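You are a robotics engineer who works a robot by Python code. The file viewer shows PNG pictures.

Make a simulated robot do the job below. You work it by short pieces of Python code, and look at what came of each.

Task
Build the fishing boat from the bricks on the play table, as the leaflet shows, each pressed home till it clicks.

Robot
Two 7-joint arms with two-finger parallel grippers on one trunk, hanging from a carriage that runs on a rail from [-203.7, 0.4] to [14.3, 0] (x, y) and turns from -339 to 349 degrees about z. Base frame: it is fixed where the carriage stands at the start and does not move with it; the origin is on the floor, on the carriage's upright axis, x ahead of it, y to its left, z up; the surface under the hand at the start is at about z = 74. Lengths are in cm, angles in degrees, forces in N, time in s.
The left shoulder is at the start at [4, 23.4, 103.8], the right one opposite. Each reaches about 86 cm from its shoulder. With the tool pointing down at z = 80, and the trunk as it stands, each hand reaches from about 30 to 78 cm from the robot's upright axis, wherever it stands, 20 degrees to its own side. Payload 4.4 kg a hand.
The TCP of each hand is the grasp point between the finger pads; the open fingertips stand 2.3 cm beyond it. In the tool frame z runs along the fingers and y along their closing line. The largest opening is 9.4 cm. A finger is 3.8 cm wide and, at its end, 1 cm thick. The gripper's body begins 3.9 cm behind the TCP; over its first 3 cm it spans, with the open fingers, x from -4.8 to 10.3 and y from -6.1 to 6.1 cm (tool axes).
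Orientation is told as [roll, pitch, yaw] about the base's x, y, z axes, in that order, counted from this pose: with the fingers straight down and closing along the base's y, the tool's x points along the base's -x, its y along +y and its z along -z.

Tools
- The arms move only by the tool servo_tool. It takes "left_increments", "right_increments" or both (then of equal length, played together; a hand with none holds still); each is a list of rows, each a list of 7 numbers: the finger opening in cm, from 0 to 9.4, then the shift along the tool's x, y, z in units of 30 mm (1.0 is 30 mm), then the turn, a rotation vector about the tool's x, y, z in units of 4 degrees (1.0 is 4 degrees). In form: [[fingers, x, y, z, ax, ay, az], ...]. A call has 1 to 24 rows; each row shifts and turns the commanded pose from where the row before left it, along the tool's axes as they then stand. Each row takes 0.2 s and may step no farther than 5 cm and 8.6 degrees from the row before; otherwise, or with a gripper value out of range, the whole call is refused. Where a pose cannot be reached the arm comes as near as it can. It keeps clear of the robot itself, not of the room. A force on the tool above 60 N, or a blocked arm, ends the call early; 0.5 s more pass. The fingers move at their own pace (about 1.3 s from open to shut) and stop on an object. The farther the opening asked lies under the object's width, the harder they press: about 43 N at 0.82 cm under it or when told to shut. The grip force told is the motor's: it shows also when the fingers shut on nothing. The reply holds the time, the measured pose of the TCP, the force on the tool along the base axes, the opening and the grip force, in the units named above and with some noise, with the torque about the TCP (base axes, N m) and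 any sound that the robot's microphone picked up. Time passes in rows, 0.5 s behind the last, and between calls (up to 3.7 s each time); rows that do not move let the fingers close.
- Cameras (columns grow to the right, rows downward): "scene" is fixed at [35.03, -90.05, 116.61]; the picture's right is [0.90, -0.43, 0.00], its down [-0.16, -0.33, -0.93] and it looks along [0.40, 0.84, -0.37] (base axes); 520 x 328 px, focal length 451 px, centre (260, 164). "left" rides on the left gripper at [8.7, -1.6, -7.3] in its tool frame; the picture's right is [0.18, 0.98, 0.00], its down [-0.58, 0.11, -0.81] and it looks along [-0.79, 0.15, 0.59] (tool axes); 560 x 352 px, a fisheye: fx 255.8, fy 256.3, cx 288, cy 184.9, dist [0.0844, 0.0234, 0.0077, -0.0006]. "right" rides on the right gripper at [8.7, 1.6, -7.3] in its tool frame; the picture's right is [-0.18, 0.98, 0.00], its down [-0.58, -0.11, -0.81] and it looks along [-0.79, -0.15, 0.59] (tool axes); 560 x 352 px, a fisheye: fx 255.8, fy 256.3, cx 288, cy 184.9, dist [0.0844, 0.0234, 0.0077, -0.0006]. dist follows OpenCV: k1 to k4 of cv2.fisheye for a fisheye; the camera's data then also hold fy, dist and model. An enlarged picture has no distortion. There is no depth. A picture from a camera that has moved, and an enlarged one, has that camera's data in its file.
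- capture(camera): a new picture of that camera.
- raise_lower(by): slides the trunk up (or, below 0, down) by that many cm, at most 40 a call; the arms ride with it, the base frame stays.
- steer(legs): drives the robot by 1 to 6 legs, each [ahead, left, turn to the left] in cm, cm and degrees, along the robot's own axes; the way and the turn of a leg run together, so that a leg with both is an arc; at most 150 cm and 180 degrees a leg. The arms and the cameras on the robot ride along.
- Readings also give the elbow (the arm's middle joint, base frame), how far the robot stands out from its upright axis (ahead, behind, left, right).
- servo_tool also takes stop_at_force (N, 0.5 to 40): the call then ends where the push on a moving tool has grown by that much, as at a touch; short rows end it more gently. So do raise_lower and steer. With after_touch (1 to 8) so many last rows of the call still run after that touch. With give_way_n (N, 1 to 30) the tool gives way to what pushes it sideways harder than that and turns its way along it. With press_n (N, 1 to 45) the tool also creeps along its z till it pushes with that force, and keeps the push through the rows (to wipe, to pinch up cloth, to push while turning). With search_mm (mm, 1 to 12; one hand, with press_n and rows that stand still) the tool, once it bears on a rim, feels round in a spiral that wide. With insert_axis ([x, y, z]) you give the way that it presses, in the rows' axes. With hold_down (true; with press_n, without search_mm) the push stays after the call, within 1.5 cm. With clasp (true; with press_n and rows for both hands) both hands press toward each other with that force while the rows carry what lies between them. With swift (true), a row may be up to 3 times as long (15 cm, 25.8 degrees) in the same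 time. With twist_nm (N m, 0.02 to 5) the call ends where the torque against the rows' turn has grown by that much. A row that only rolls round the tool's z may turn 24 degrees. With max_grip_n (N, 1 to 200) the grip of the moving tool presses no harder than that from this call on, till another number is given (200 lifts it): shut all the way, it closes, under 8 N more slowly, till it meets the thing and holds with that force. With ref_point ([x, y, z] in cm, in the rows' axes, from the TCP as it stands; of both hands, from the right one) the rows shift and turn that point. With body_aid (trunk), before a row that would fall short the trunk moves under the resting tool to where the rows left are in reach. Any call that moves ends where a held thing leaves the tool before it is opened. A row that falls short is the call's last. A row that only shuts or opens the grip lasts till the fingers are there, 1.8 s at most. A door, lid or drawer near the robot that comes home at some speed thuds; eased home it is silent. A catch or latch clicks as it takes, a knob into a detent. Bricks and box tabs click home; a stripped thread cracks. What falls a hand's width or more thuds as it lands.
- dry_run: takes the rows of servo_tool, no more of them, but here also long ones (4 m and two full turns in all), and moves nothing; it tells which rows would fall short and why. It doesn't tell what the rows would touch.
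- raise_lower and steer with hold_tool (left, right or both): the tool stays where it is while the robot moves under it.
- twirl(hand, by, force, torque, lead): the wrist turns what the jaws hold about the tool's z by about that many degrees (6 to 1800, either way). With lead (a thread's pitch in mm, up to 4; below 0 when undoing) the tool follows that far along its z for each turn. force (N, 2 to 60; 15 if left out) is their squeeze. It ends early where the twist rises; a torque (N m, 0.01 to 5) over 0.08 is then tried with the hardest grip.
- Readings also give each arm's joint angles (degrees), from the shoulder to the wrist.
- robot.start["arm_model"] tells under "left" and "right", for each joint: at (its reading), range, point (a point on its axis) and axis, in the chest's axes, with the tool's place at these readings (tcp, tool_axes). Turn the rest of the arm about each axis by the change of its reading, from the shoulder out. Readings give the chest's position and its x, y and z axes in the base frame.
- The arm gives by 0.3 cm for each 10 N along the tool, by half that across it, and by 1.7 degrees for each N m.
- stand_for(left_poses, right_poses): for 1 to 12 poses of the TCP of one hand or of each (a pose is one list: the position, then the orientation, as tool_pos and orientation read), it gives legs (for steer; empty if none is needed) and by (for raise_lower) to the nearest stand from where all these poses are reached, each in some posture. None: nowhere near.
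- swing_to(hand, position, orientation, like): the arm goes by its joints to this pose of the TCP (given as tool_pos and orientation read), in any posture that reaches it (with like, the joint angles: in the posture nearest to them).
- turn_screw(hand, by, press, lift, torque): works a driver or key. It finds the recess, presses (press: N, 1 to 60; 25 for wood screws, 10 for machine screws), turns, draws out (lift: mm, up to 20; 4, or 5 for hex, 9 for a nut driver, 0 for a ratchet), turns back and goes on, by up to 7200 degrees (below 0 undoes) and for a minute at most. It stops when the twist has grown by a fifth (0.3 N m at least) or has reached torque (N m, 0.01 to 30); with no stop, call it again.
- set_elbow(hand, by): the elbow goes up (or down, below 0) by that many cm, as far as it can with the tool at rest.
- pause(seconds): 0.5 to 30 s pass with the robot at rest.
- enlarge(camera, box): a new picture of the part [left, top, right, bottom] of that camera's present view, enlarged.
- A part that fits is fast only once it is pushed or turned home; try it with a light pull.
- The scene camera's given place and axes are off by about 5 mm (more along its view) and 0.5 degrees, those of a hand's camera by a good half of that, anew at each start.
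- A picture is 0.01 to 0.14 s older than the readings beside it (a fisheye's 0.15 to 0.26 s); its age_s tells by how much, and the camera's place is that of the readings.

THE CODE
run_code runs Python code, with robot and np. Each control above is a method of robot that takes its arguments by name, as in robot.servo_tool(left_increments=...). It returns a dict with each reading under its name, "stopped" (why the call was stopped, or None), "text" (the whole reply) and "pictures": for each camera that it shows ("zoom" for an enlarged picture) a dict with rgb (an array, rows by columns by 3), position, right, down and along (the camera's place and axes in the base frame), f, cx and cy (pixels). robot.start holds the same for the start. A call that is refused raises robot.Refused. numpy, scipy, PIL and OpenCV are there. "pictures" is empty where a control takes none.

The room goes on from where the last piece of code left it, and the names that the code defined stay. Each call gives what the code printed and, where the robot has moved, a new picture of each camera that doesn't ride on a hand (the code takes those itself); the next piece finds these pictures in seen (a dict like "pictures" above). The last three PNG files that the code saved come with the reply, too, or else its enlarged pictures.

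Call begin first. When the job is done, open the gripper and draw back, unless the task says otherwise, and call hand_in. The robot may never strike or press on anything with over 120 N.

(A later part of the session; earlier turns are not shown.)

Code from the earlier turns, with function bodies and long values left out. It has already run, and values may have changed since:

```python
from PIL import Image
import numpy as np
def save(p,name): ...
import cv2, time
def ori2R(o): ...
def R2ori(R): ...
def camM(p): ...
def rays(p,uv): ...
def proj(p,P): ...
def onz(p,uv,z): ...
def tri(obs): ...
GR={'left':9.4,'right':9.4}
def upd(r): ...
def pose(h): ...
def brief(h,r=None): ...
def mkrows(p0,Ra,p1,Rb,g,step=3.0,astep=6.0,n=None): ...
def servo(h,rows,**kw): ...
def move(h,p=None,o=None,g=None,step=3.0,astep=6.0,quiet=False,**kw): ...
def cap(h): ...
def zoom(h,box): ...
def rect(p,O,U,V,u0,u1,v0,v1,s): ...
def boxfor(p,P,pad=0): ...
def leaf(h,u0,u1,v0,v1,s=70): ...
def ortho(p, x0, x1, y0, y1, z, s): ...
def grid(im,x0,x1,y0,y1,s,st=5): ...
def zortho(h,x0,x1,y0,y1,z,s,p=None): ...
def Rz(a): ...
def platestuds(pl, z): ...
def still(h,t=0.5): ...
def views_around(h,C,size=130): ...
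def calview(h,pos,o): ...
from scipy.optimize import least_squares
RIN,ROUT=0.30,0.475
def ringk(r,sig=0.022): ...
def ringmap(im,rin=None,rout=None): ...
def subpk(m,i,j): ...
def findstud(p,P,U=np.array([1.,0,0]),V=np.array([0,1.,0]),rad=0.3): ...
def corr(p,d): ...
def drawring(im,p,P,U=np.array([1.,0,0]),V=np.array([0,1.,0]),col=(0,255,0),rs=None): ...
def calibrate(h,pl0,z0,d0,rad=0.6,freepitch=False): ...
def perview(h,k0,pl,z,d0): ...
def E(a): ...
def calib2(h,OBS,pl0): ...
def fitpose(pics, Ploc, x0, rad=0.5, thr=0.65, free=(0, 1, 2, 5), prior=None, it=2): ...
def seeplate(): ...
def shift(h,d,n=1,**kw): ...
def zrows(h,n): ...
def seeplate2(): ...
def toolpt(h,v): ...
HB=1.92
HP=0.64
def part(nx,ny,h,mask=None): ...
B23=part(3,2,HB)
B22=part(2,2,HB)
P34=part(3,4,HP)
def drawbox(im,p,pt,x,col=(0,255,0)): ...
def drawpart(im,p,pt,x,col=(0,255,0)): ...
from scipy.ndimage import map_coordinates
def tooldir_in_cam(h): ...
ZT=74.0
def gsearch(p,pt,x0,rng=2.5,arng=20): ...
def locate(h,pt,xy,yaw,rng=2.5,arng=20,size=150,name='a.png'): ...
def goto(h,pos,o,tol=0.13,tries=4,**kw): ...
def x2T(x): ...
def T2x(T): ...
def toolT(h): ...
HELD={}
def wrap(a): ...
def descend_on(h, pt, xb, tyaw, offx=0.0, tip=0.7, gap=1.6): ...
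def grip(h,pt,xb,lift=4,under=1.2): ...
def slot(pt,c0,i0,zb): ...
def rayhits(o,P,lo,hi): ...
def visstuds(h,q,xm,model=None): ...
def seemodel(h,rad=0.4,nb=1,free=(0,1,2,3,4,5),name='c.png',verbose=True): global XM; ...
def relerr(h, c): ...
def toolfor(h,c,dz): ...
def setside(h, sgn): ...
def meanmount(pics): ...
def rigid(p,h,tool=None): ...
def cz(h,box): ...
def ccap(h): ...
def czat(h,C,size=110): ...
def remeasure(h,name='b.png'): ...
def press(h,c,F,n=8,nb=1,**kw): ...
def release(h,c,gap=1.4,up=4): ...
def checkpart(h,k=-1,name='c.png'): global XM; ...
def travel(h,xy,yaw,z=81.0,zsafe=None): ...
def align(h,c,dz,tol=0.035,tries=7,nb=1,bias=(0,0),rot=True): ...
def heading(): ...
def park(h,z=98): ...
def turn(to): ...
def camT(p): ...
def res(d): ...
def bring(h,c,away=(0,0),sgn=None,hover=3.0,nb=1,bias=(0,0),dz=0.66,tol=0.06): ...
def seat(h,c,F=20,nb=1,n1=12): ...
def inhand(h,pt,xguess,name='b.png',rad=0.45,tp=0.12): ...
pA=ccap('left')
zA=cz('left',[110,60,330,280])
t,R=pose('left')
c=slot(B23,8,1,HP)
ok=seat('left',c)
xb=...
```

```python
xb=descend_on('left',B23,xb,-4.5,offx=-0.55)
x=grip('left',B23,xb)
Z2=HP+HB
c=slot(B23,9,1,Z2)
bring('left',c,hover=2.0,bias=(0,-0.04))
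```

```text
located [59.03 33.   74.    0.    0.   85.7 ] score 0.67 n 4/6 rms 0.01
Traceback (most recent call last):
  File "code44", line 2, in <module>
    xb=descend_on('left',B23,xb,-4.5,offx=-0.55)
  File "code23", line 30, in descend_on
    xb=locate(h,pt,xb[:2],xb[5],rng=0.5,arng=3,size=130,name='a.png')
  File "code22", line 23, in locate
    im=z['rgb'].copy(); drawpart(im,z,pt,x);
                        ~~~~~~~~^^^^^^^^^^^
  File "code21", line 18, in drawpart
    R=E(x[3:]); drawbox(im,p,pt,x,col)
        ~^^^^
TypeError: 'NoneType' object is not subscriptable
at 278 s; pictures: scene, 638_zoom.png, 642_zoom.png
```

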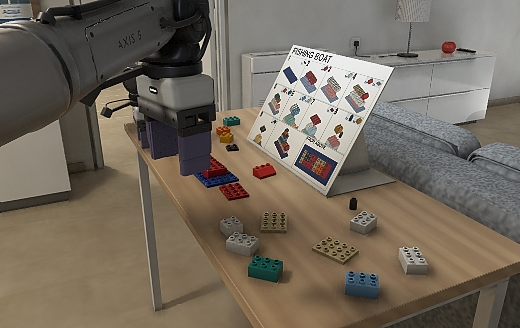

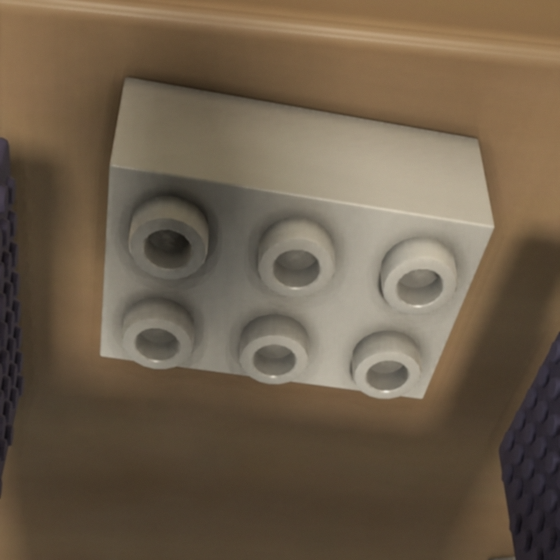

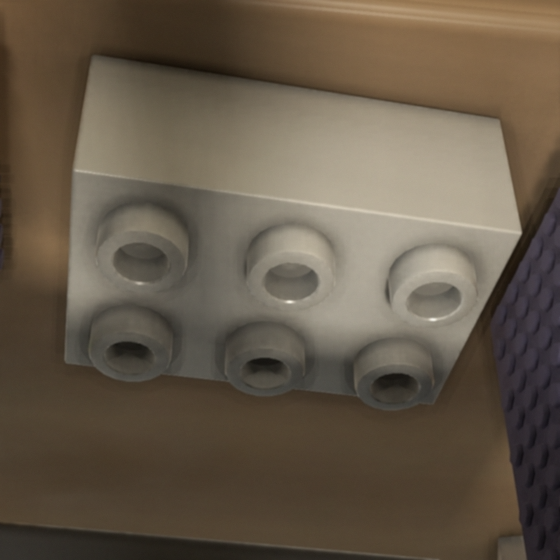

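```python
def ringmap(im,rin=None,rout=None):
    f=np.log(im.astype(np.float32)+12)
    f=cv2.GaussianBlur(f,(0,0),0.9)
    gx=cv2.Sobel(f,cv2.CV_32F,1,0)/8; gy=cv2.Sobel(f,cv2.CV_32F,0,1)/8
    a=(gx*gx-gy*gy).sum(2); b=(2*gx*gy).sum(2); m2=(gx*gx+gy*gy).sum(2)
    ref=np.clip(np.percentile(np.sqrt(m2),90),0.035,0.12)
    nrm=1/(m2+(ref/8)**2)
    w=np.minimum(1,np.sqrt(m2)/ref)**0.5; a*=nrm*w; b*=nrm*w
    out=0
    for r in (rin or RIN,rout or ROUT):
        kc,ks=ringk(r); out=out+cv2.filter2D(a.astype(np.float32),-1,kc)+cv2.filter2D(b.astype(np.float32),-1,ks)
    return out/2
def locate(h,pt,xy,yaw,rng=2.5,arng=20,size=150,name='a.png'):
    z=czat(h,[xy[0],xy[1],ZT+pt['h']],size)
    x,s=gsearch(z,pt,[xy[0],xy[1],ZT,0,0,yaw],rng,arng)
    x,n,e=fitpose([z],pt['st'],x,rad=0.25,free=(0,1,2,5) if len(pt['st'])>1 else (0,1),prior=[9,9,0.15,9,9,90],thr=0.5)
    im=z['rgb'].copy(); drawpart(im,z,pt,x); 
    if name: save(np.rot90(im,2),name)
    print('located',x,'score %.2f n %d/%d rms %.2f'%(s,n,len(pt['st']),e))
    if n<min(3,len(pt['st'])) or e>0.15: raise RuntimeError('poor fit')
    return x
xb=locate('left',B23,xb[:2],xb[5],rng=0.5,arng=3,size=130)
t,R=pose('left'); print(R.T@(xb[:3]-t), R2ori(R))
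```

```text
located [59.16 32.95 74.16  0.    0.   85.78] score 0.55 n 5/6 rms 0.07
[-0.52  0.04  2.82] [ 0.2  0.2 -4.2]
at 278 s; pictures: a.png
```

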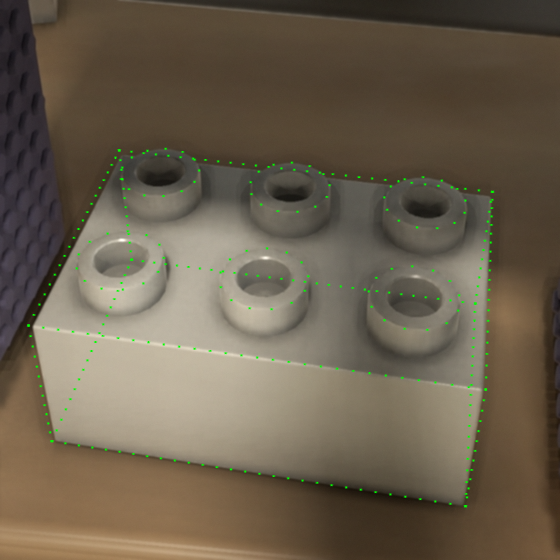

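```python
def edgeobs(q,pt,x,dl=0.02,sr=7,skip_bottom=False):
    R=E(x[3:]); o=R.T@(q['position']-x[:3]); a,b,h=pt['nx']*.8-dl,pt['ny']*.8-dl,pt['h']
    s=np.sign(o[1]); ed=[((-a,s*b,h),(a,s*b,h)),((a,s*b,0),(a,s*b,h)),((-a,s*b,0),(-a,s*b,h)),((a,-b,h),(a,b,h)),((-a,-b,h),(-a,b,h))]
    if not skip_bottom: ed.append(((-a,s*b,0),(a,s*b,0)))
    g=cv2.GaussianBlur(np.log(q['rgb'].astype(np.float32)+12),(0,0),0.8); out=[]
    for k,(A,B) in enumerate(ed):
        A=np.array(A);B=np.array(B); n=max(3,int(np.linalg.norm(B-A)/0.35)); d=(B-A)/np.linalg.norm(B-A)
        for t in np.linspace(0.12,0.88,n):
            P=A+(B-A)*t; uv=proj(q,np.array([P,P+0.05*d])@R.T+x[:3]); tv=uv[1]-uv[0]; tv/=np.linalg.norm(tv); nv=np.array([-tv[1],tv[0]])
            ss=np.arange(-sr,sr+.1,0.5); pts=uv[0]+ss[:,None,None]*nv+np.arange(-6,7,2)[None,:,None]*tv
            if pts.min()<1 or pts.max()>558: continue
            pr=np.stack([map_coordinates(g[...,ch],[pts[...,1],pts[...,0]],order=1).mean(1) for ch in range(3)],1)
            gr=np.linalg.norm(np.gradient(pr,axis=0),axis=1); i=gr.argmax()
            if 0<i<len(ss)-1 and gr[i]>0.008: out.append((k,P,uv[0]+ss[i]*nv,nv))
    return out
def fit_es(q,pt,x0,prior,dl=0.02,it=3,verbose=False,ws=1.5,skip_bottom=False):
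    x=np.array(x0,float)
    for n in range(it):
        R=E(x[3:]); eo=edgeobs(q,pt,x,dl,8 if n==0 else 5,skip_bottom); so=[]
        for P in pt['st']:
            f=findstud(q,R@P+x[:3],R[:,0],R[:,1],0.2)
            if f and f[1]>0.45: so.append((P,f[0],f[1]))
        EP=np.array([e[1] for e in eo]);EU=np.array([e[2] for e in eo]);EN=np.array([e[3] for e in eo]);EK=np.array([e[0] for e in eo])
        def res(y,sp=False):
            R=E(y[3:]); r1=((proj(q,EP@R.T+y[:3])-EU)*EN).sum(1)
            r2=np.concatenate([(proj(q,R@P+y[:3])[0]-uv) for P,uv,s in so]) if so else np.zeros(0)
            if sp: return r1,r2
            return np.r_[r1,r2*ws,(y-x0)/np.array(prior)*1.0]
        x=least_squares(res,x,loss='cauchy',f_scale=1.5).x
    r1,r2=res(x,True)
    if verbose: print('edges',[(int(k),int((EK==k).sum()),round(float(np.median(r1[EK==k])),1)) for k in np.unique(EK)],'studs',r2.reshape(-1,2).mean(0),len(so))
    return x
z=czat('left',[xb[0],xb[1],76],130)
for dl in (0.01,0.02,0.03):
    x=fit_es(z,B23,xb,[1,1,1,.05,.05,5],dl=dl,verbose=True); print(dl,x)
x=fit_es(z,B23,xb,[1,1,1,.05,.05,5])
im=z['rgb'].copy(); drawpart(im,z,B23,x); save(cv2.resize(np.rot90(im,2),None,fx=1.6,fy=1.6,interpolation=cv2.INTER_CUBIC),'a.png')
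```

```text
edges [(0, 13, -0.1), (1, 5, -0.1), (2, 5, -0.0), (3, 9, 1.0), (4, 9, -0.4), (5, 13, 0.9)] studs [-0.45 -1.16] 6
0.01 [59.21 32.95 74.1   0.05  0.04 85.57]
edges [(0, 13, -0.4), (1, 5, -0.0), (2, 5, 0.0), (3, 9, 1.0), (4, 9, -0.1), (5, 13, 0.5)] studs [-0.47 -1.11] 6
0.02 [59.17 32.94 74.13  0.04  0.04 85.58]
edges [(0, 13, -0.0), (1, 5, 0.0), (2, 5, 0.0), (3, 8, 1.0), (4, 8, 0.0), (5, 13, 0.5)] studs [-0.59 -1.16] 6
0.03 [59.14 32.94 74.16  0.02  0.03 85.58]
at 278 s; pictures: a.png
```

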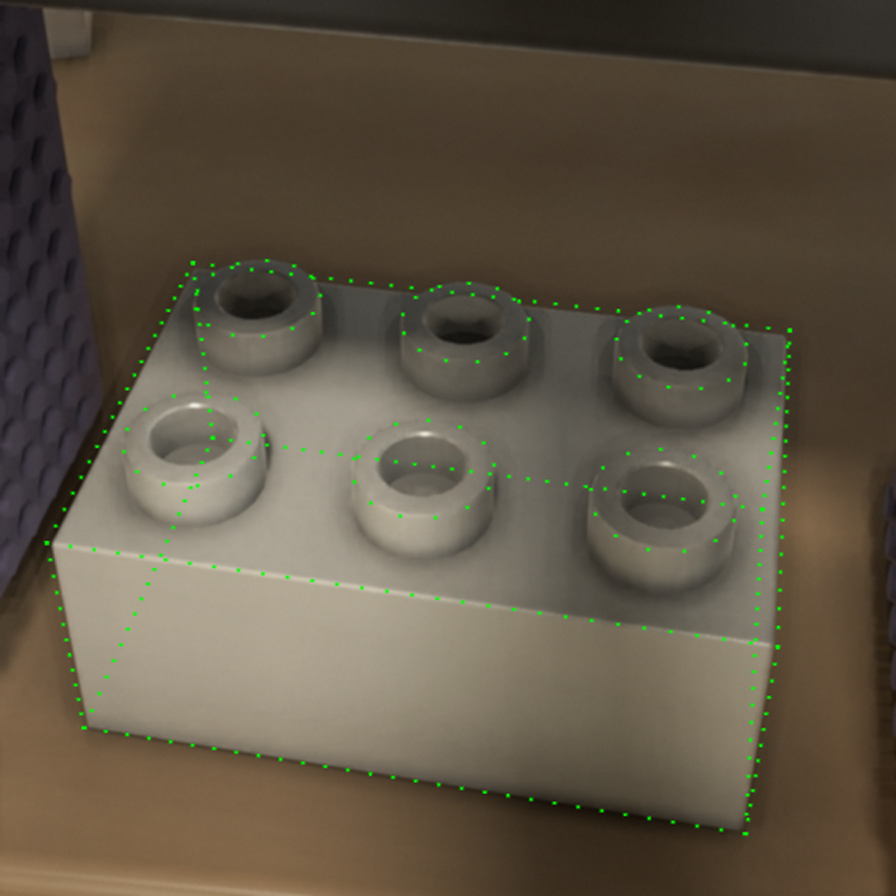

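```python
def inhand(h,pt,xguess,name='b.png',rad=0.35,tp=0.12):
    z=czat(h,x2T(xguess)[:3,:3]@[0,0,pt['h']]+xguess[:3],125 if pt['ny']<4 else 155)
    x,n,e=fitpose([z],pt['st'],xguess,rad=rad,free=range(6),prior=[1,1,1,tp,tp,5],it=3,thr=0.42)
    im=z['rgb'].copy(); drawpart(im,z,pt,x); 
    if name: save(np.rot90(im,2),name)
    T=np.linalg.inv(toolT(h))@x2T(x); HELD[h]=(pt,T)
    print('in hand: pos in tool',T[:3,3],'world',x,'n',n,'rms %.2f'%e); return x
x=grip('left',B23,xb)
Z2=HP+HB
c=slot(B23,9,1,Z2)
bring('left',c,hover=2.0,bias=(0,-0.04))
```

```text
left t 279.8 pos [58.49, 33.02, 76.87] ori [0.0, -0.4, -4.3] F [-0.4, -0.5, -0.1] T [-0.01, 0.01, 0.0] w 4.62 gf 43.2 stop None
    ["left joints allow a turn about the tool's z of: [220.0, -120.0]"]
left t 281.3 pos [58.56, 32.91, 80.76] ori [0.0, -0.4, -4.3] F [0.4, 0.0, 0.6] T [0.05, 0.02, 0.01] w 4.62 gf 43.3 stop None
in hand: pos in tool [-0.57 -0.03  2.84] world [59.14 32.83 77.92 -0.17  0.16 85.89] n 6 rms 0.06
hover [68.19  2.15 81.38] [ -0.02  -0.2  -86.76]
at [68.05, 2.11, 81.4] [0.0, 0.0, -86.6] elbow [58.89, 33.42, 99.19]
in hand: pos in tool [-0.59 -0.03  2.85] world [68.05  1.52 78.55  0.23  0.1   3.73] n 6 rms 0.05
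  rel [-0.09  0.01  1.89  0.2  -0.14  0.24]
  rel [-0.09  0.01  1.89  0.19 -0.14  0.24]
  rel [-0.01 -0.02  0.7   0.22 -0.14  0.21]
at 288 s; pictures: scene, b.png, c.png
```

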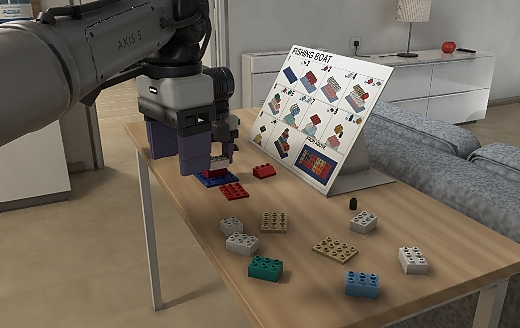

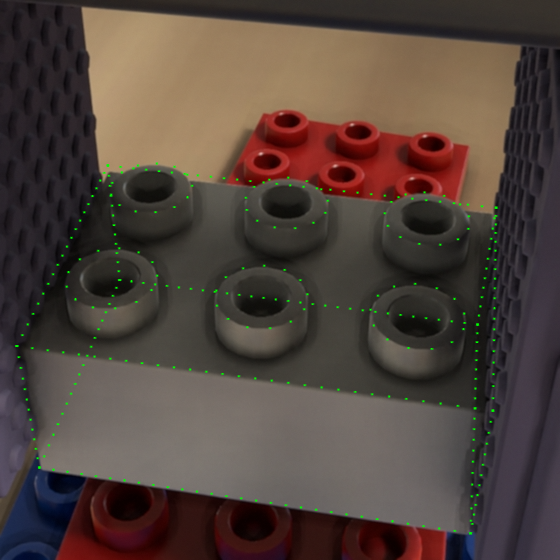

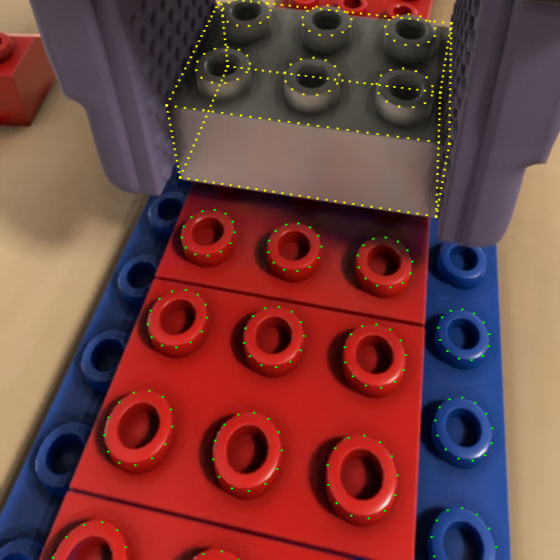

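```python
ok=seat('left',c,F=15); print(ok)
if ok:
    release('left',c); checkpart('left')
    travel('left',[68.5,40.5],12,z=81.5)
    xb=locate('left',B23,[68.5,40.5],102)
```

```text
left t 290.4 pos [68.14, 1.99, 79.72] ori [0.0, 0.0, -86.6] F [-1.2, 0.3, 4.9] T [0.01, 0.03, -0.01] w 4.62 gf 43.2 stop None
    ["left joints allow a turn about the tool's z of: [160.0, -180.0]"]
in hand: pos in tool [-0.6  -0.03  2.86] world [68.14  1.39 76.86  0.18  0.05  3.74] n 6 rms 0.06
model [67.71  7.87 74.07 -0.05  0.19  3.39] n 11 rms 0.06
  after 5 N rel [ 0.04 -0.09  0.23  0.23 -0.14  0.35]
NOT ENGAGED
False
at 290 s; pictures: scene, b.png, c.png
```

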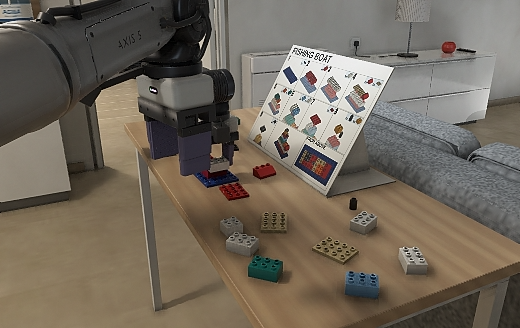

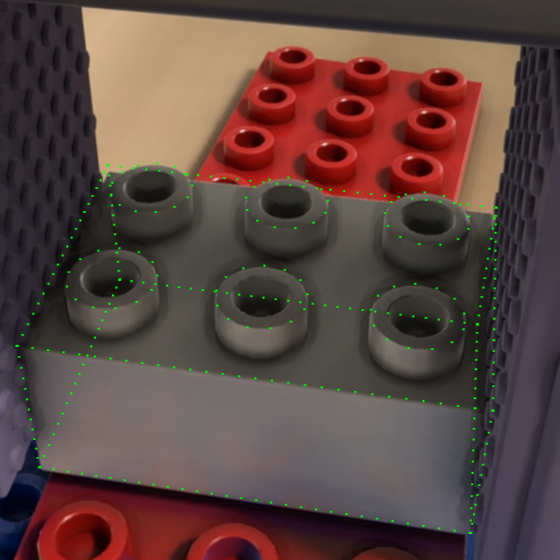

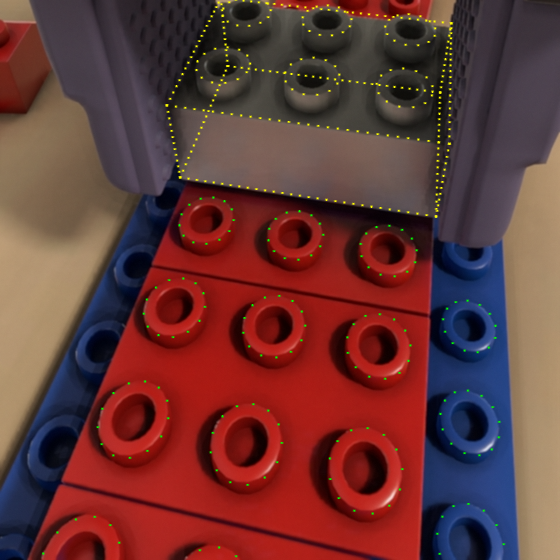

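```python
def seat(h,c,F=20,nb=1,n1=12):
    r,e=press(h,c,5,n=n1,nb=nb); clicked='click' in r['text']
    if not clicked:
        if (e[2]<0.34 and np.hypot(e[0],e[1])<0.09) or (e[2]<0.3 and np.hypot(e[0],e[1])<0.15):
            r,e=press(h,c,F,n=10,nb=nb); clicked='click' in r['text']
        else: print('NOT ENGAGED')
    return clicked and abs(e[2])<0.1
r,e=press('left',c,15,n=10); ok='click' in r['text']
if ok:
    release('left',c); checkpart('left')
    travel('left',[68.5,40.5],12,z=81.5)
    xb=locate('left',B23,[68.5,40.5],102)
```

```text
left t 292.6 pos [68.2, 2.03, 79.45] ori [-0.1, -0.1, -86.6] F [-4.7, 1.4, 17.3] T [0.09, 0.02, -0.01] w 4.62 gf 42.8 stop None
    ["left joints allow a turn about the tool's z of: [160.0, -180.0]", 'heard: click']
in hand: pos in tool [-0.59 -0.03  2.86] world [68.2   1.43 76.6   0.05  0.11  3.81] n 6 rms 0.06
model [67.78  7.9  74.08 -0.26  0.13  3.28] n 10 rms 0.05
  after 15 N rel [ 0.04 -0.1  -0.07  0.31 -0.02  0.53]
eased [-0.1, -0.2, 2.2]
left t 295.3 pos [68.16, 2.04, 79.41] ori [-0.1, -0.1, -86.6] F [0.5, -0.8, -0.4] T [-0.01, 0.0, 0.0] w 6.2 gf 0.0 stop None
    ["left joints allow a turn about the tool's z of: [160.0, -180.0]"]
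left t 296.8 pos [68.2, 2.16, 83.27] ori [-0.1, -0.1, -86.6] F [0.4, -0.2, 0.6] T [-0.03, -0.01, 0.01] w 6.2 gf 0.1 stop None
model [67.71  7.99 74.15  0.02  0.07  3.37] 14 0.06  part off by [ 0.04 -0.08 -0.09 -0.    0.    0.48] 6 0.02
at [68.43, 40.65, 81.64] [-0.1, -0.2, 11.9] elbow [39.53, 55.37, 102.06]
located [ 68.4   40.95  74.05   0.     0.   104.5 ] score 0.88 n 6/6 rms 0.02
at 303 s; pictures: scene, b.png, c.png, a.png
```

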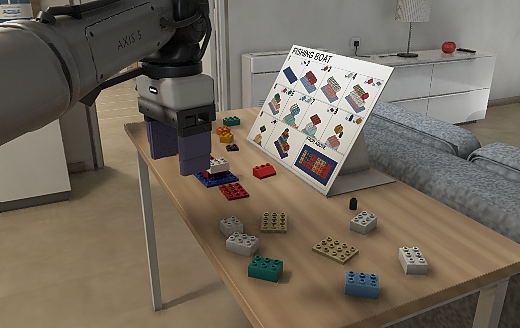

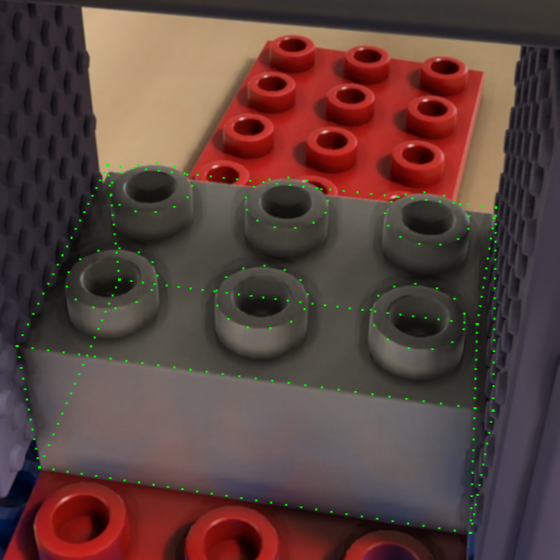

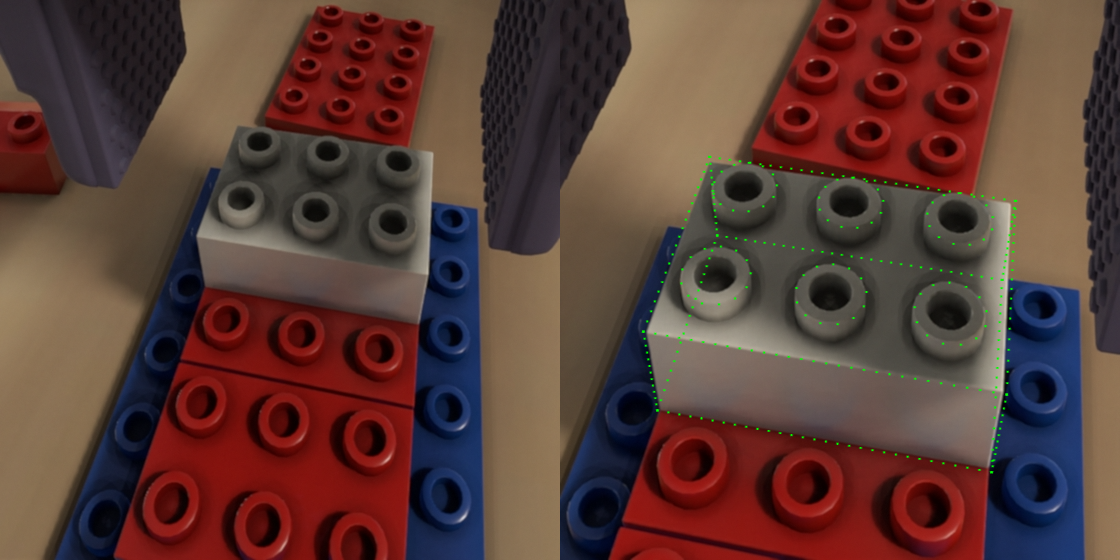

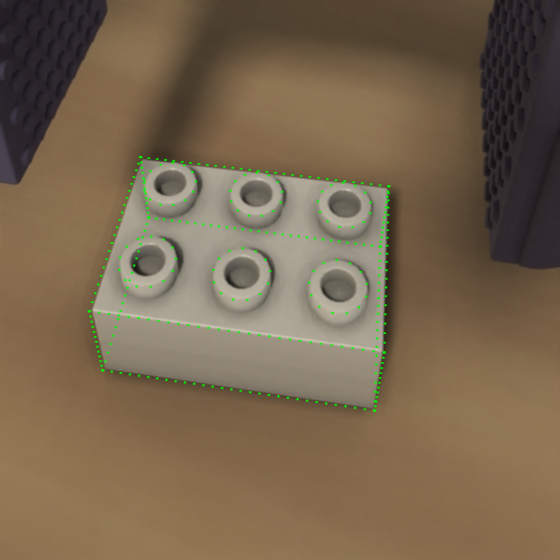

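```python
xb=descend_on('left',B23,xb,14.5,offx=-0.42)
x=grip('left',B23,xb)
c=slot(B23,7,1,Z2)
bring('left',c,away=(0,1),bias=(0.01,-0.03),nb=3)
```

```text
located [ 68.55  40.84  73.98   0.     0.   104.55] score 0.76 n 6/6 rms 0.04
located [ 68.47  40.77  73.95   0.     0.   104.36] score 0.60 n 6/6 rms 0.06
  err in tool [-0.04 -0.06  0.11] yaw -0.2
left t 311.1 pos [68.01, 40.71, 77.01] ori [-0.1, -0.2, 14.6] F [0.4, -0.3, 0.8] T [-0.03, 0.0, -0.03] w 4.63 gf 42.9 stop None
    ["left joints allow a turn about the tool's z of: [220.0, -120.0]"]
left t 312.6 pos [67.97, 40.74, 81.09] ori [-0.1, -0.2, 14.6] F [0.3, 0.4, 0.9] T [0.0, 0.0, 0.01] w 4.63 gf 42.6 stop None
in hand: pos in tool [-0.46 -0.03  3.06] world [ 68.44  40.82  78.03  -0.17   0.26 104.65] n 6 rms 0.06
hover [67.89  5.48 82.77] [  0.09  -0.   -86.68]
at [67.99, 5.46, 82.83] [0.0, 0.0, -86.7] elbow [57.53, 36.34, 97.48]
in hand: pos in tool [-0.47 -0.04  3.05] world [67.98  4.99 79.78 -0.01  0.07  3.58] n 6 rms 0.04
  rel [ 0.    0.29  3.25 -0.22 -0.18  0.35]
  rel [-0.03  0.23  3.05 -0.23 -0.14  0.32]
  rel [-0.03  0.23  3.05 -0.23 -0.15  0.32]
  rel [ 0.13  0.14  0.58 -0.27 -0.24  0.38]
  rel [ 0.13  0.14  0.58 -0.26 -0.24  0.38]
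  rel [-0.05  0.01  0.7  -0.28 -0.27  0.37]
  rel [-0.05  0.01  0.69 -0.28 -0.25  0.38]
  rel [ 0.03 -0.04  0.58 -0.26 -0.26  0.39]
at 324 s; pictures: scene, a.png, b.png, c.png
```

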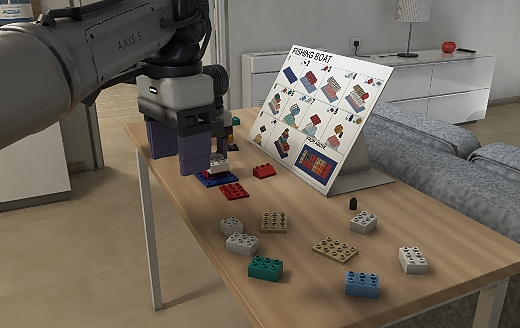

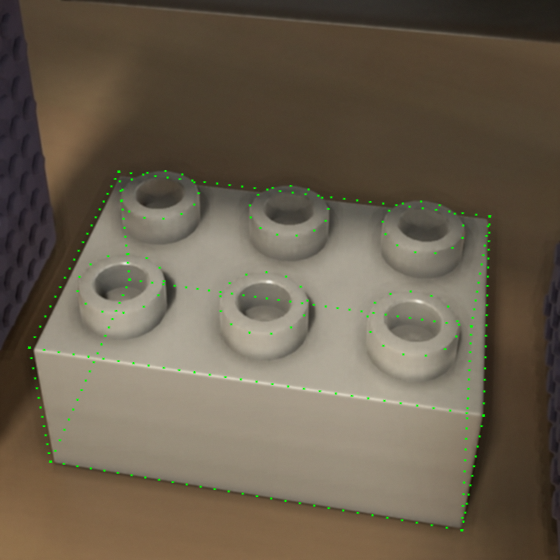

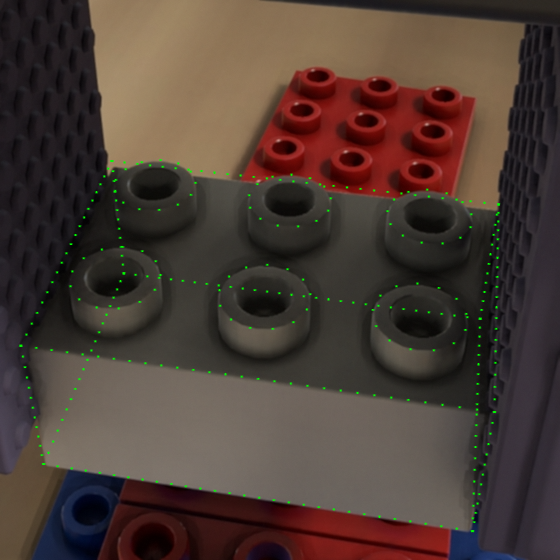

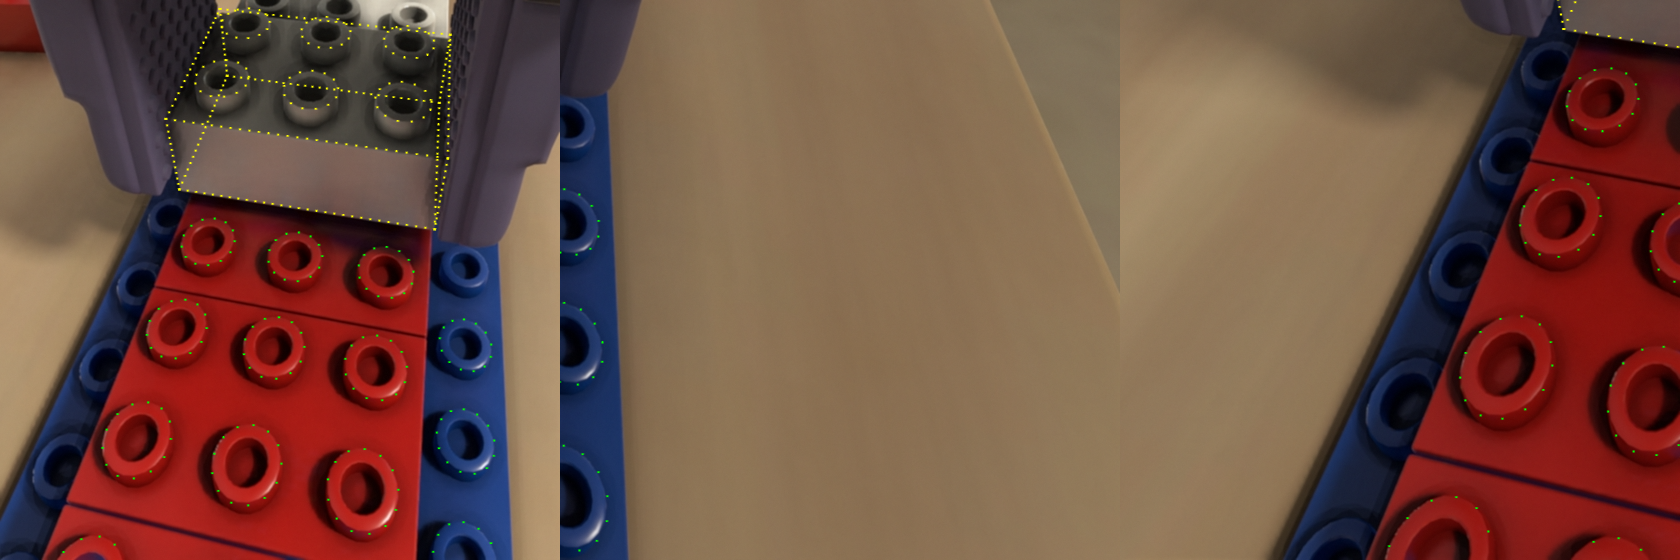

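```python
ok=seat('left',c,F=20); print(ok)
if ok:
    release('left',c); checkpart('left')
    travel('left',[68,49],-48,z=81.5)
    xb=locate('left',B23,[68,49],42)
    save(np.rot90(cap('left')['rgb'],2),'b.png')
```

```text
left t 326.9 pos [68.06, 5.24, 79.93] ori [0.0, -0.1, -86.7] F [-0.7, 0.2, 5.2] T [-0.02, 0.05, 0.01] w 4.63 gf 42.9 stop None
    ["left joints allow a turn about the tool's z of: [160.0, -180.0]"]
in hand: pos in tool [-0.47 -0.04  3.05] world [68.05  4.77 76.88 -0.12  0.01  3.61] n 6 rms 0.05
model [67.82  8.02 74.    0.15  0.28  3.51] n 11 rms 0.03
  after 5 N rel [ 0.02 -0.06  0.33 -0.28 -0.27  0.11]
left t 329.1 pos [68.13, 5.17, 79.6] ori [-0.1, -0.2, -86.5] F [-4.8, 1.9, 19.8] T [0.02, 0.16, -0.02] w 4.63 gf 43.0 stop None
    ["left joints allow a turn about the tool's z of: [160.0, -190.0]", 'heard: click']
in hand: pos in tool [-0.46 -0.04  3.05] world [68.12  4.69 76.55 -0.23  0.04  3.87] n 6 rms 0.05
model [67.87  7.94 74.    0.17  0.33  3.71] n 11 rms 0.03
  after 20 N rel [ 0.02 -0.05  0.   -0.4  -0.29  0.16]
True
eased [0.1, -0.2, 1.6]
left t 331.8 pos [67.99, 5.29, 79.52] ori [-0.1, -0.2, -86.5] F [-0.7, -0.2, -0.2] T [-0.01, 0.01, 0.02] w 6.22 gf 0.0 stop None
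    ["left joints allow a turn about the tool's z of: [160.0, -190.0]"]
left t 333.4 pos [68.07, 5.13, 83.58] ori [-0.1, -0.2, -86.5] F [-0.9, -0.1, 0.2] T [0.0, 0.05, 0.01] w 6.22 gf 0.0 stop None
model [67.83  7.94 74.14  0.08  0.36  3.77] 31 0.06  part off by [ 0.01 -0.03 -0.04  0.   -0.   -0.06] 6 0.04
at [67.63, 48.66, 81.56] [0.2, 0.4, -47.7] elbow [36.63, 56.73, 103.3]
located [68.25 49.77 74.01  0.    0.   47.77] score 0.89 n 6/6 rms 0.03
at 339 s; pictures: scene, c.png, a.png, b.png
```

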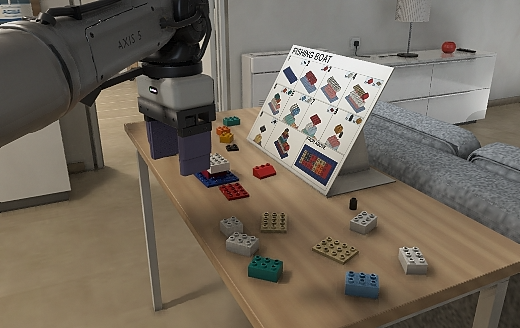

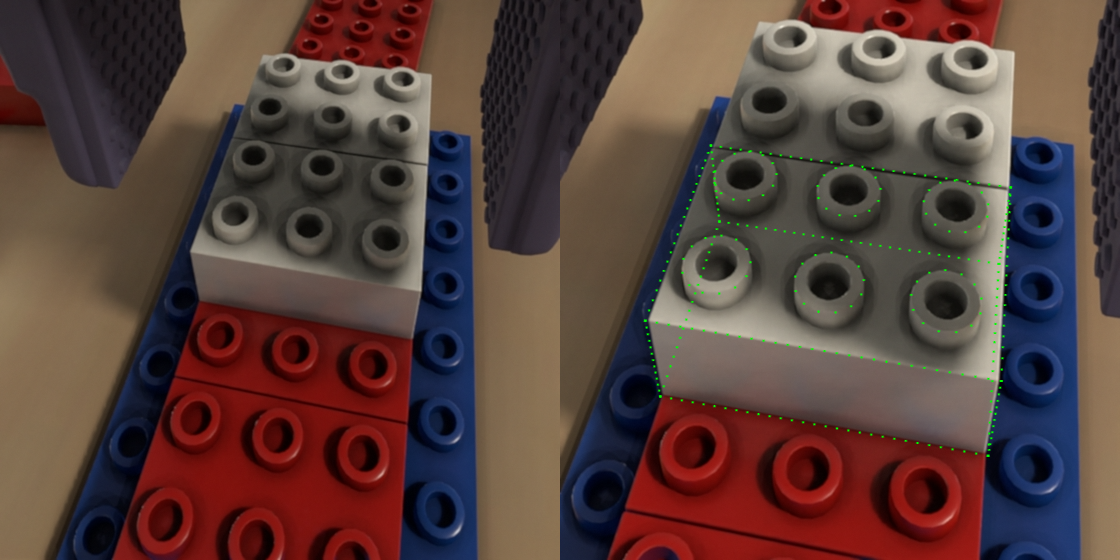

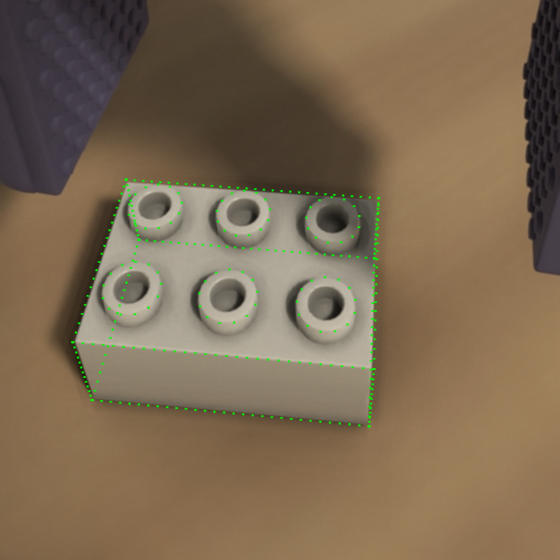

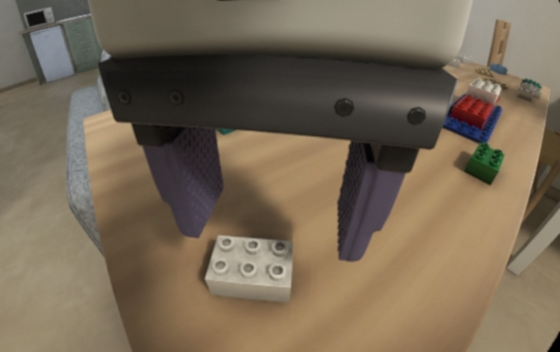

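```python
xb=descend_on('left',B23,xb,-42,offx=-0.42)
x=grip('left',B23,xb)
c=slot(B23,5,1,Z2)
e=bring('left',c,away=(0,1),bias=(0.01,-0.03))
if np.hypot(e[0]-0.01,e[1]+0.04)<0.08:
    ok=seat('left',c,F=20); print(ok)
    if ok: release('left',c); checkpart('left')
```

```text
located [68.43 49.84 73.99  0.    0.   47.75] score 0.75 n 6/6 rms 0.06
located [68.48 49.95 74.01  0.    0.   47.71] score 0.63 n 5/6 rms 0.08
  err in tool [ 0.08  0.05 -0.04] yaw -0.1
left t 344.5 pos [68.19, 50.14, 76.91] ori [0.1, -0.3, -42.2] F [0.7, 0.3, -0.3] T [-0.02, -0.01, -0.02] w 4.64 gf 43.2 stop None
    ["left joints allow a turn about the tool's z of: [140.0, -190.0]"]
left t 346.0 pos [68.28, 50.11, 80.73] ori [0.1, -0.3, -42.2] F [-0.4, -0.1, 1.0] T [-0.02, 0.01, 0.0] w 4.64 gf 43.4 stop None
in hand: pos in tool [-0.44 -0.03  2.96] world [68.6  49.78 77.77 -0.27  0.07 48.13] n 6 rms 0.08
hover [67.86  8.59 82.66] [ -0.19   0.05 -86.56]
at [67.87, 8.53, 82.56] [-0.1, -0.3, -86.7] elbow [56.14, 38.95, 97.14]
in hand: pos in tool [-0.37 -0.04  2.89] world [67.84  8.15 79.67 -0.26  0.28  3.68] n 6 rms 0.08
  rel [ 0.01  0.2   3.17 -0.46  0.27  0.08]
  rel [-0.06  0.26  2.97 -0.45  0.27  0.09]
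  rel [-0.06  0.26  2.97 -0.44  0.27  0.09]
  rel [-0.07  0.19  0.64 -0.4   0.18  0.13]
  rel [-0.07  0.19  0.64 -0.4   0.19  0.13]
  rel [-0.03  0.06  0.64 -0.42  0.16  0.14]
  rel [ 0.06  0.01  0.64 -0.42  0.17  0.11]
  rel [-0.   -0.07  0.84 -0.44  0.17  0.11]
  rel [ 0.04 -0.03  0.58 -0.41  0.17  0.13]
left t 362.4 pos [67.77, 8.28, 79.71] ori [-0.1, -0.3, -86.7] F [-2.2, 0.1, 4.2] T [-0.02, 0.0, -0.03] w 4.64 gf 42.7 stop None
    ["left joints allow a turn about the tool's z of: [160.0, -190.0]"]
in hand: pos in tool [-0.36 -0.04  2.88] world [67.75  7.91 76.83 -0.23  0.14  3.89] n 6 rms 0.04
model [67.72  7.94 73.94  0.17  0.12  3.56] n 11 rms 0.02
  after 5 N rel [ 0.03 -0.02  0.33 -0.41  0.03  0.33]
left t 364.6 pos [67.93, 8.27, 79.51] ori [0.0, -0.3, -86.5] F [-4.1, 1.3, 20.4] T [0.09, 0.06, 0.04] w 4.64 gf 42.7 stop None
    ["left joints allow a turn about the tool's z of: [160.0, -190.0]", 'heard: click']
in hand: pos in tool [-0.36 -0.04  2.89] world [67.91  7.89 76.63 -0.19  0.02  4.03] n 6 rms 0.03
model [67.88  7.93 74.06  0.23  0.14  3.78] n 11 rms 0.02
  after 20 N rel [ 0.03 -0.03  0.01 -0.42 -0.11  0.25]
True
eased [0.7, 0.5, 2.7]
left t 367.3 pos [68.0, 8.32, 79.31] ori [-0.3, 0.0, -86.7] F [-0.3, 0.1, -0.9] T [-0.04, 0.0, -0.01] w 6.25 gf 0.1 stop None
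    ["left joints allow a turn about the tool's z of: [160.0, -190.0]"]
left t 368.8 pos [67.89, 8.28, 83.41] ori [-0.3, 0.0, -86.7] F [0.4, 0.0, 0.0] T [-0.01, -0.01, 0.02] w 6.25 gf 0.0 stop None
model [67.84  7.88 73.97  0.17  0.06  3.58] 26 0.05  part off by [ 0.02 -0.03 -0.04 -0.    0.    0.02] 6 0.02
at 369 s; pictures: scene, a.png, b.png, c.png
```

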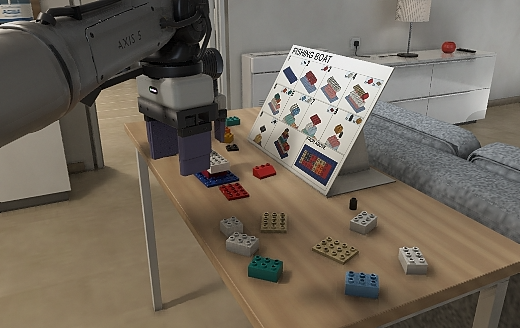

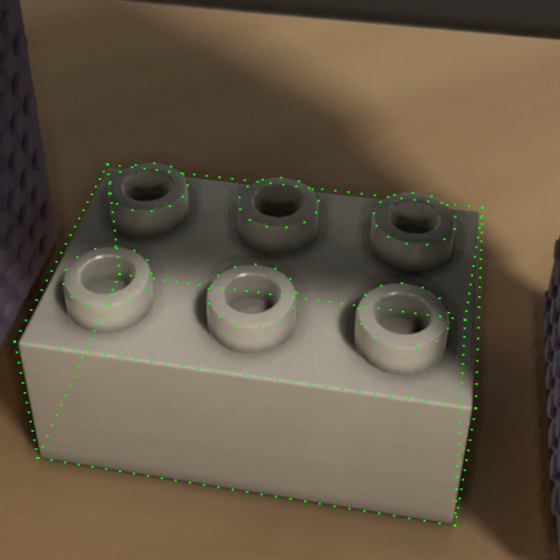

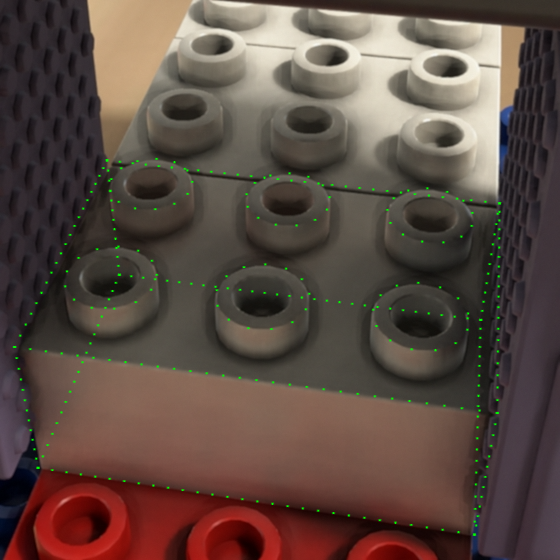

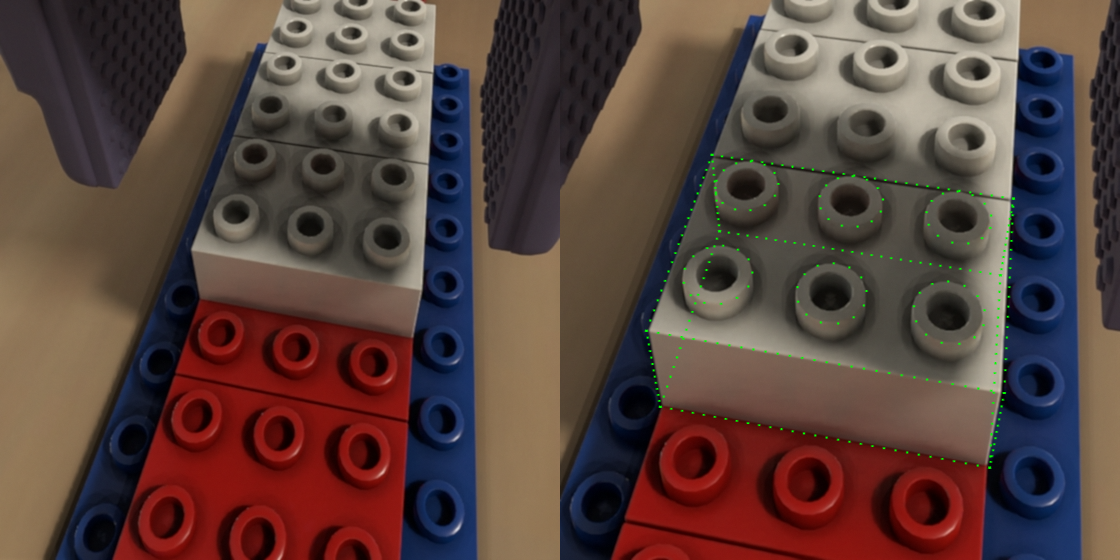

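```python
park('left'); turn(15)
GR['right']=9.0
travel('right',[62,-28],20,z=86)
LOC={}
for nm,pt,xy,yw in [('w4',B23,(61.7,-28),129),('w22',B22,(62,-21.6),3),('t1',B23,(61.7,-36),135),('tan1',P34,(69.7,-22.9),-28)]:
    try: LOC[nm]=(pt,locate('right',pt,xy,yw,size=120,name=nm+'.png'))
    except Exception as ex: print(nm,ex)
save(np.hstack([np.array(Image.open(n+'.png')) for n in ('w4','w22','t1')]),'a.png')
```

```text
at [62.99, 14.54, 97.92] [0.3, -0.2, -45.3] elbow [53.35, 44.34, 104.76]
None [13.66, 0.19, 15.2] [13.62, 0.14, 103.71] [48.93, 37.42, 97.87] [63.2, -14.7, 97.86] [25.71, 58.48, 104.82] [52.69, -44.76, 108.17]
at [62.1, -27.84, 85.78] [0.0, 0.1, 20.2] elbow [42.58, -54.25, 103.44]
located [ 61.5  -28.2   73.99   0.     0.   128.18] score 0.91 n 6/6 rms 0.02
located [ 62.01 -21.85  73.99   0.     0.     4.58] score 0.86 n 4/4 rms 0.01
located [ 61.95 -36.36  74.05   0.     0.   134.65] score 0.89 n 6/6 rms 0.01
located [ 70.35 -22.83  73.95   0.     0.   -28.62] score 0.89 n 12/12 rms 0.02
at 377 s; pictures: scene, t1.png, tan1.png, a.png
```

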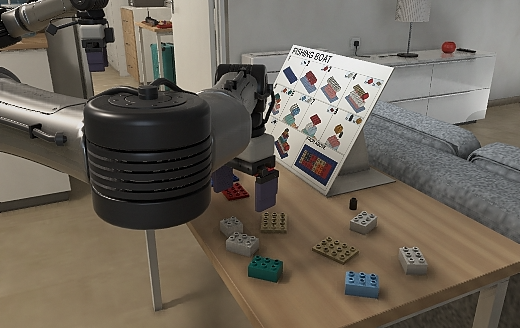

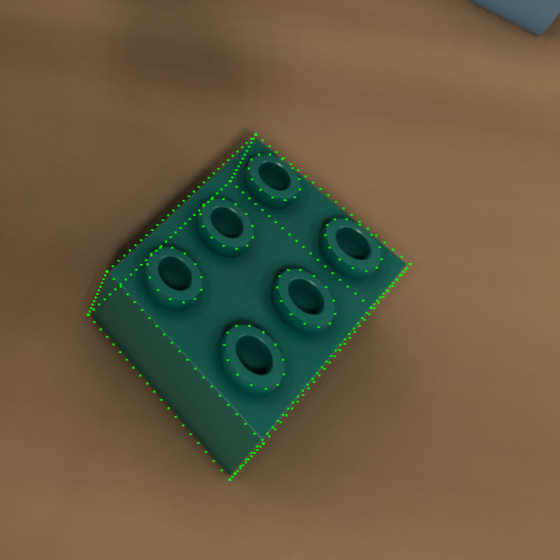

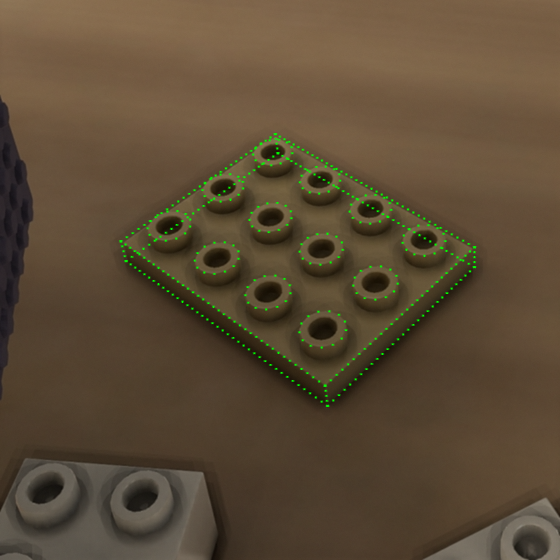

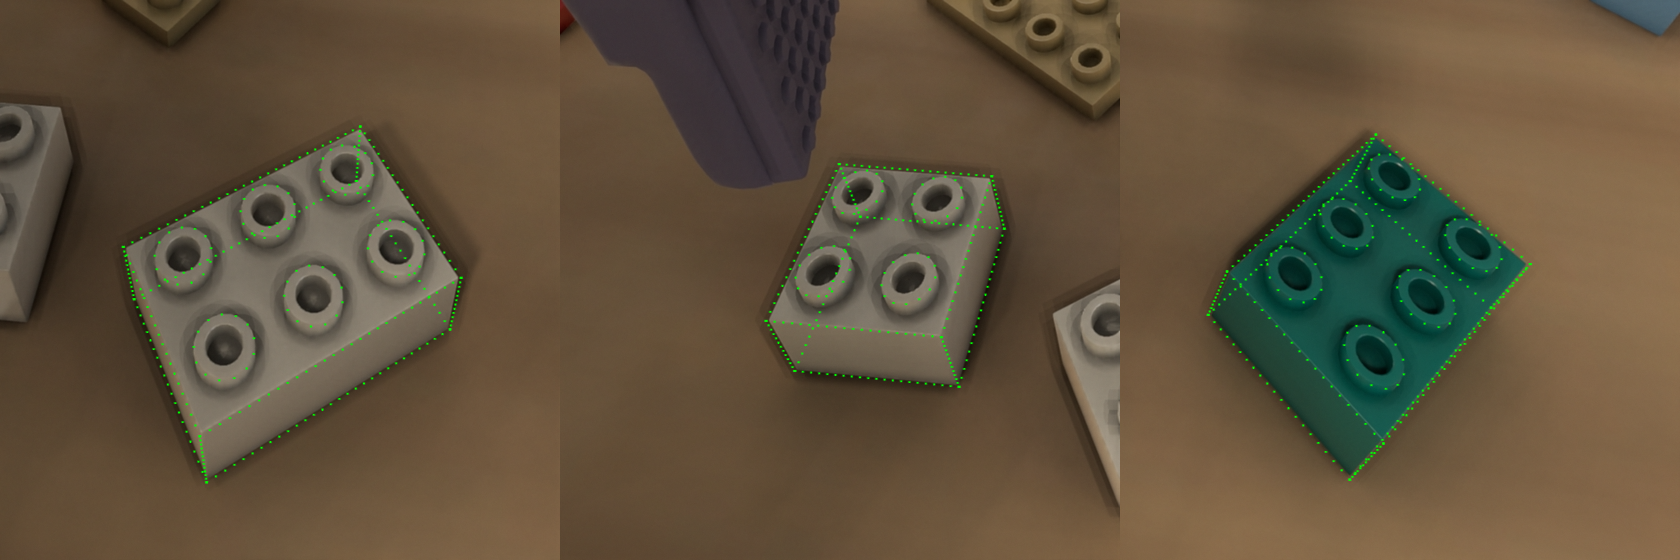

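```python
def rectpts(cx,cy,yaw,a0,a1,b0,b1):
    pts=[]
    C=np.array([[a0,b0],[a1,b0],[a1,b1],[a0,b1],[a0,b0]])
    for i in range(4): pts.append(np.linspace(C[i],C[i+1],30))
    return np.vstack(pts)@Rz(yaw)[:2,:2].T+[cx,cy]
def clearance(nm,tyaw,offx,gap=1.6,th=1.15):
    pt,x=LOC[nm]; w=(pt['nx']*1.6+gap)/2; p=x[:3]-ori2R([0,0,tyaw])[:,0]*offx
    F=np.vstack([rectpts(p[0],p[1],tyaw,-1.9,1.9,w,w+th),rectpts(p[0],p[1],tyaw,-1.9,1.9,-w-th,-w)])
    out={}
    for k,(q,y) in LOC.items():
        if k==nm: continue
        l=np.abs((F-y[:2])@Rz(y[5])[:2,:2])-[q['nx']*.8,q['ny']*.8]
        d=(np.linalg.norm(np.maximum(l,0),axis=1)+np.minimum(l.max(1),0)).min()
        if d<3: out[k]=round(float(d),2)
    return out
for ox in (0.42,0,-0.42): print(ox,clearance('w4',38.2,ox),clearance('w4',38.2,ox,gap=1.1))
travel('right',[81,-37],0,z=86)
for nm,pt,xy,yw in [('w5',B23,(85.3,-31),20),('w6',B23,(84.7,-45),63)]:
    try: LOC[nm]=(pt,locate('right',pt,xy,yw,size=120,name=nm+'.png'))
    except Exception as ex: print(nm,ex)
save(np.hstack([np.array(Image.open(n+'.png')) for n in ('w5','w6')]),'a.png')
save(np.rot90(cap('right')['rgb'],2),'b.png'); save(np.zeros((4,4,3),np.uint8),'c.png')
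```

```text
0.42 {'w22': -0.15, 't1': 1.86} {'w22': -0.01, 't1': 1.89}
0 {'w22': 0.21, 't1': 1.44} {'w22': 0.25, 't1': 1.47}
-0.42 {'w22': 0.63, 't1': 1.02} {'w22': 0.64, 't1': 1.05}
at [80.98, -37.09, 86.02] [0.3, 0.0, 0.2] elbow [50.19, -48.36, 103.61]
located [ 84.85 -31.18  73.9    0.     0.    24.52] score 0.77 n 5/6 rms 0.01
located [ 84.37 -44.64  73.88   0.     0.    63.46] score 0.88 n 6/6 rms 0.01
at 379 s; pictures: scene, w6.png, a.png, b.png
```

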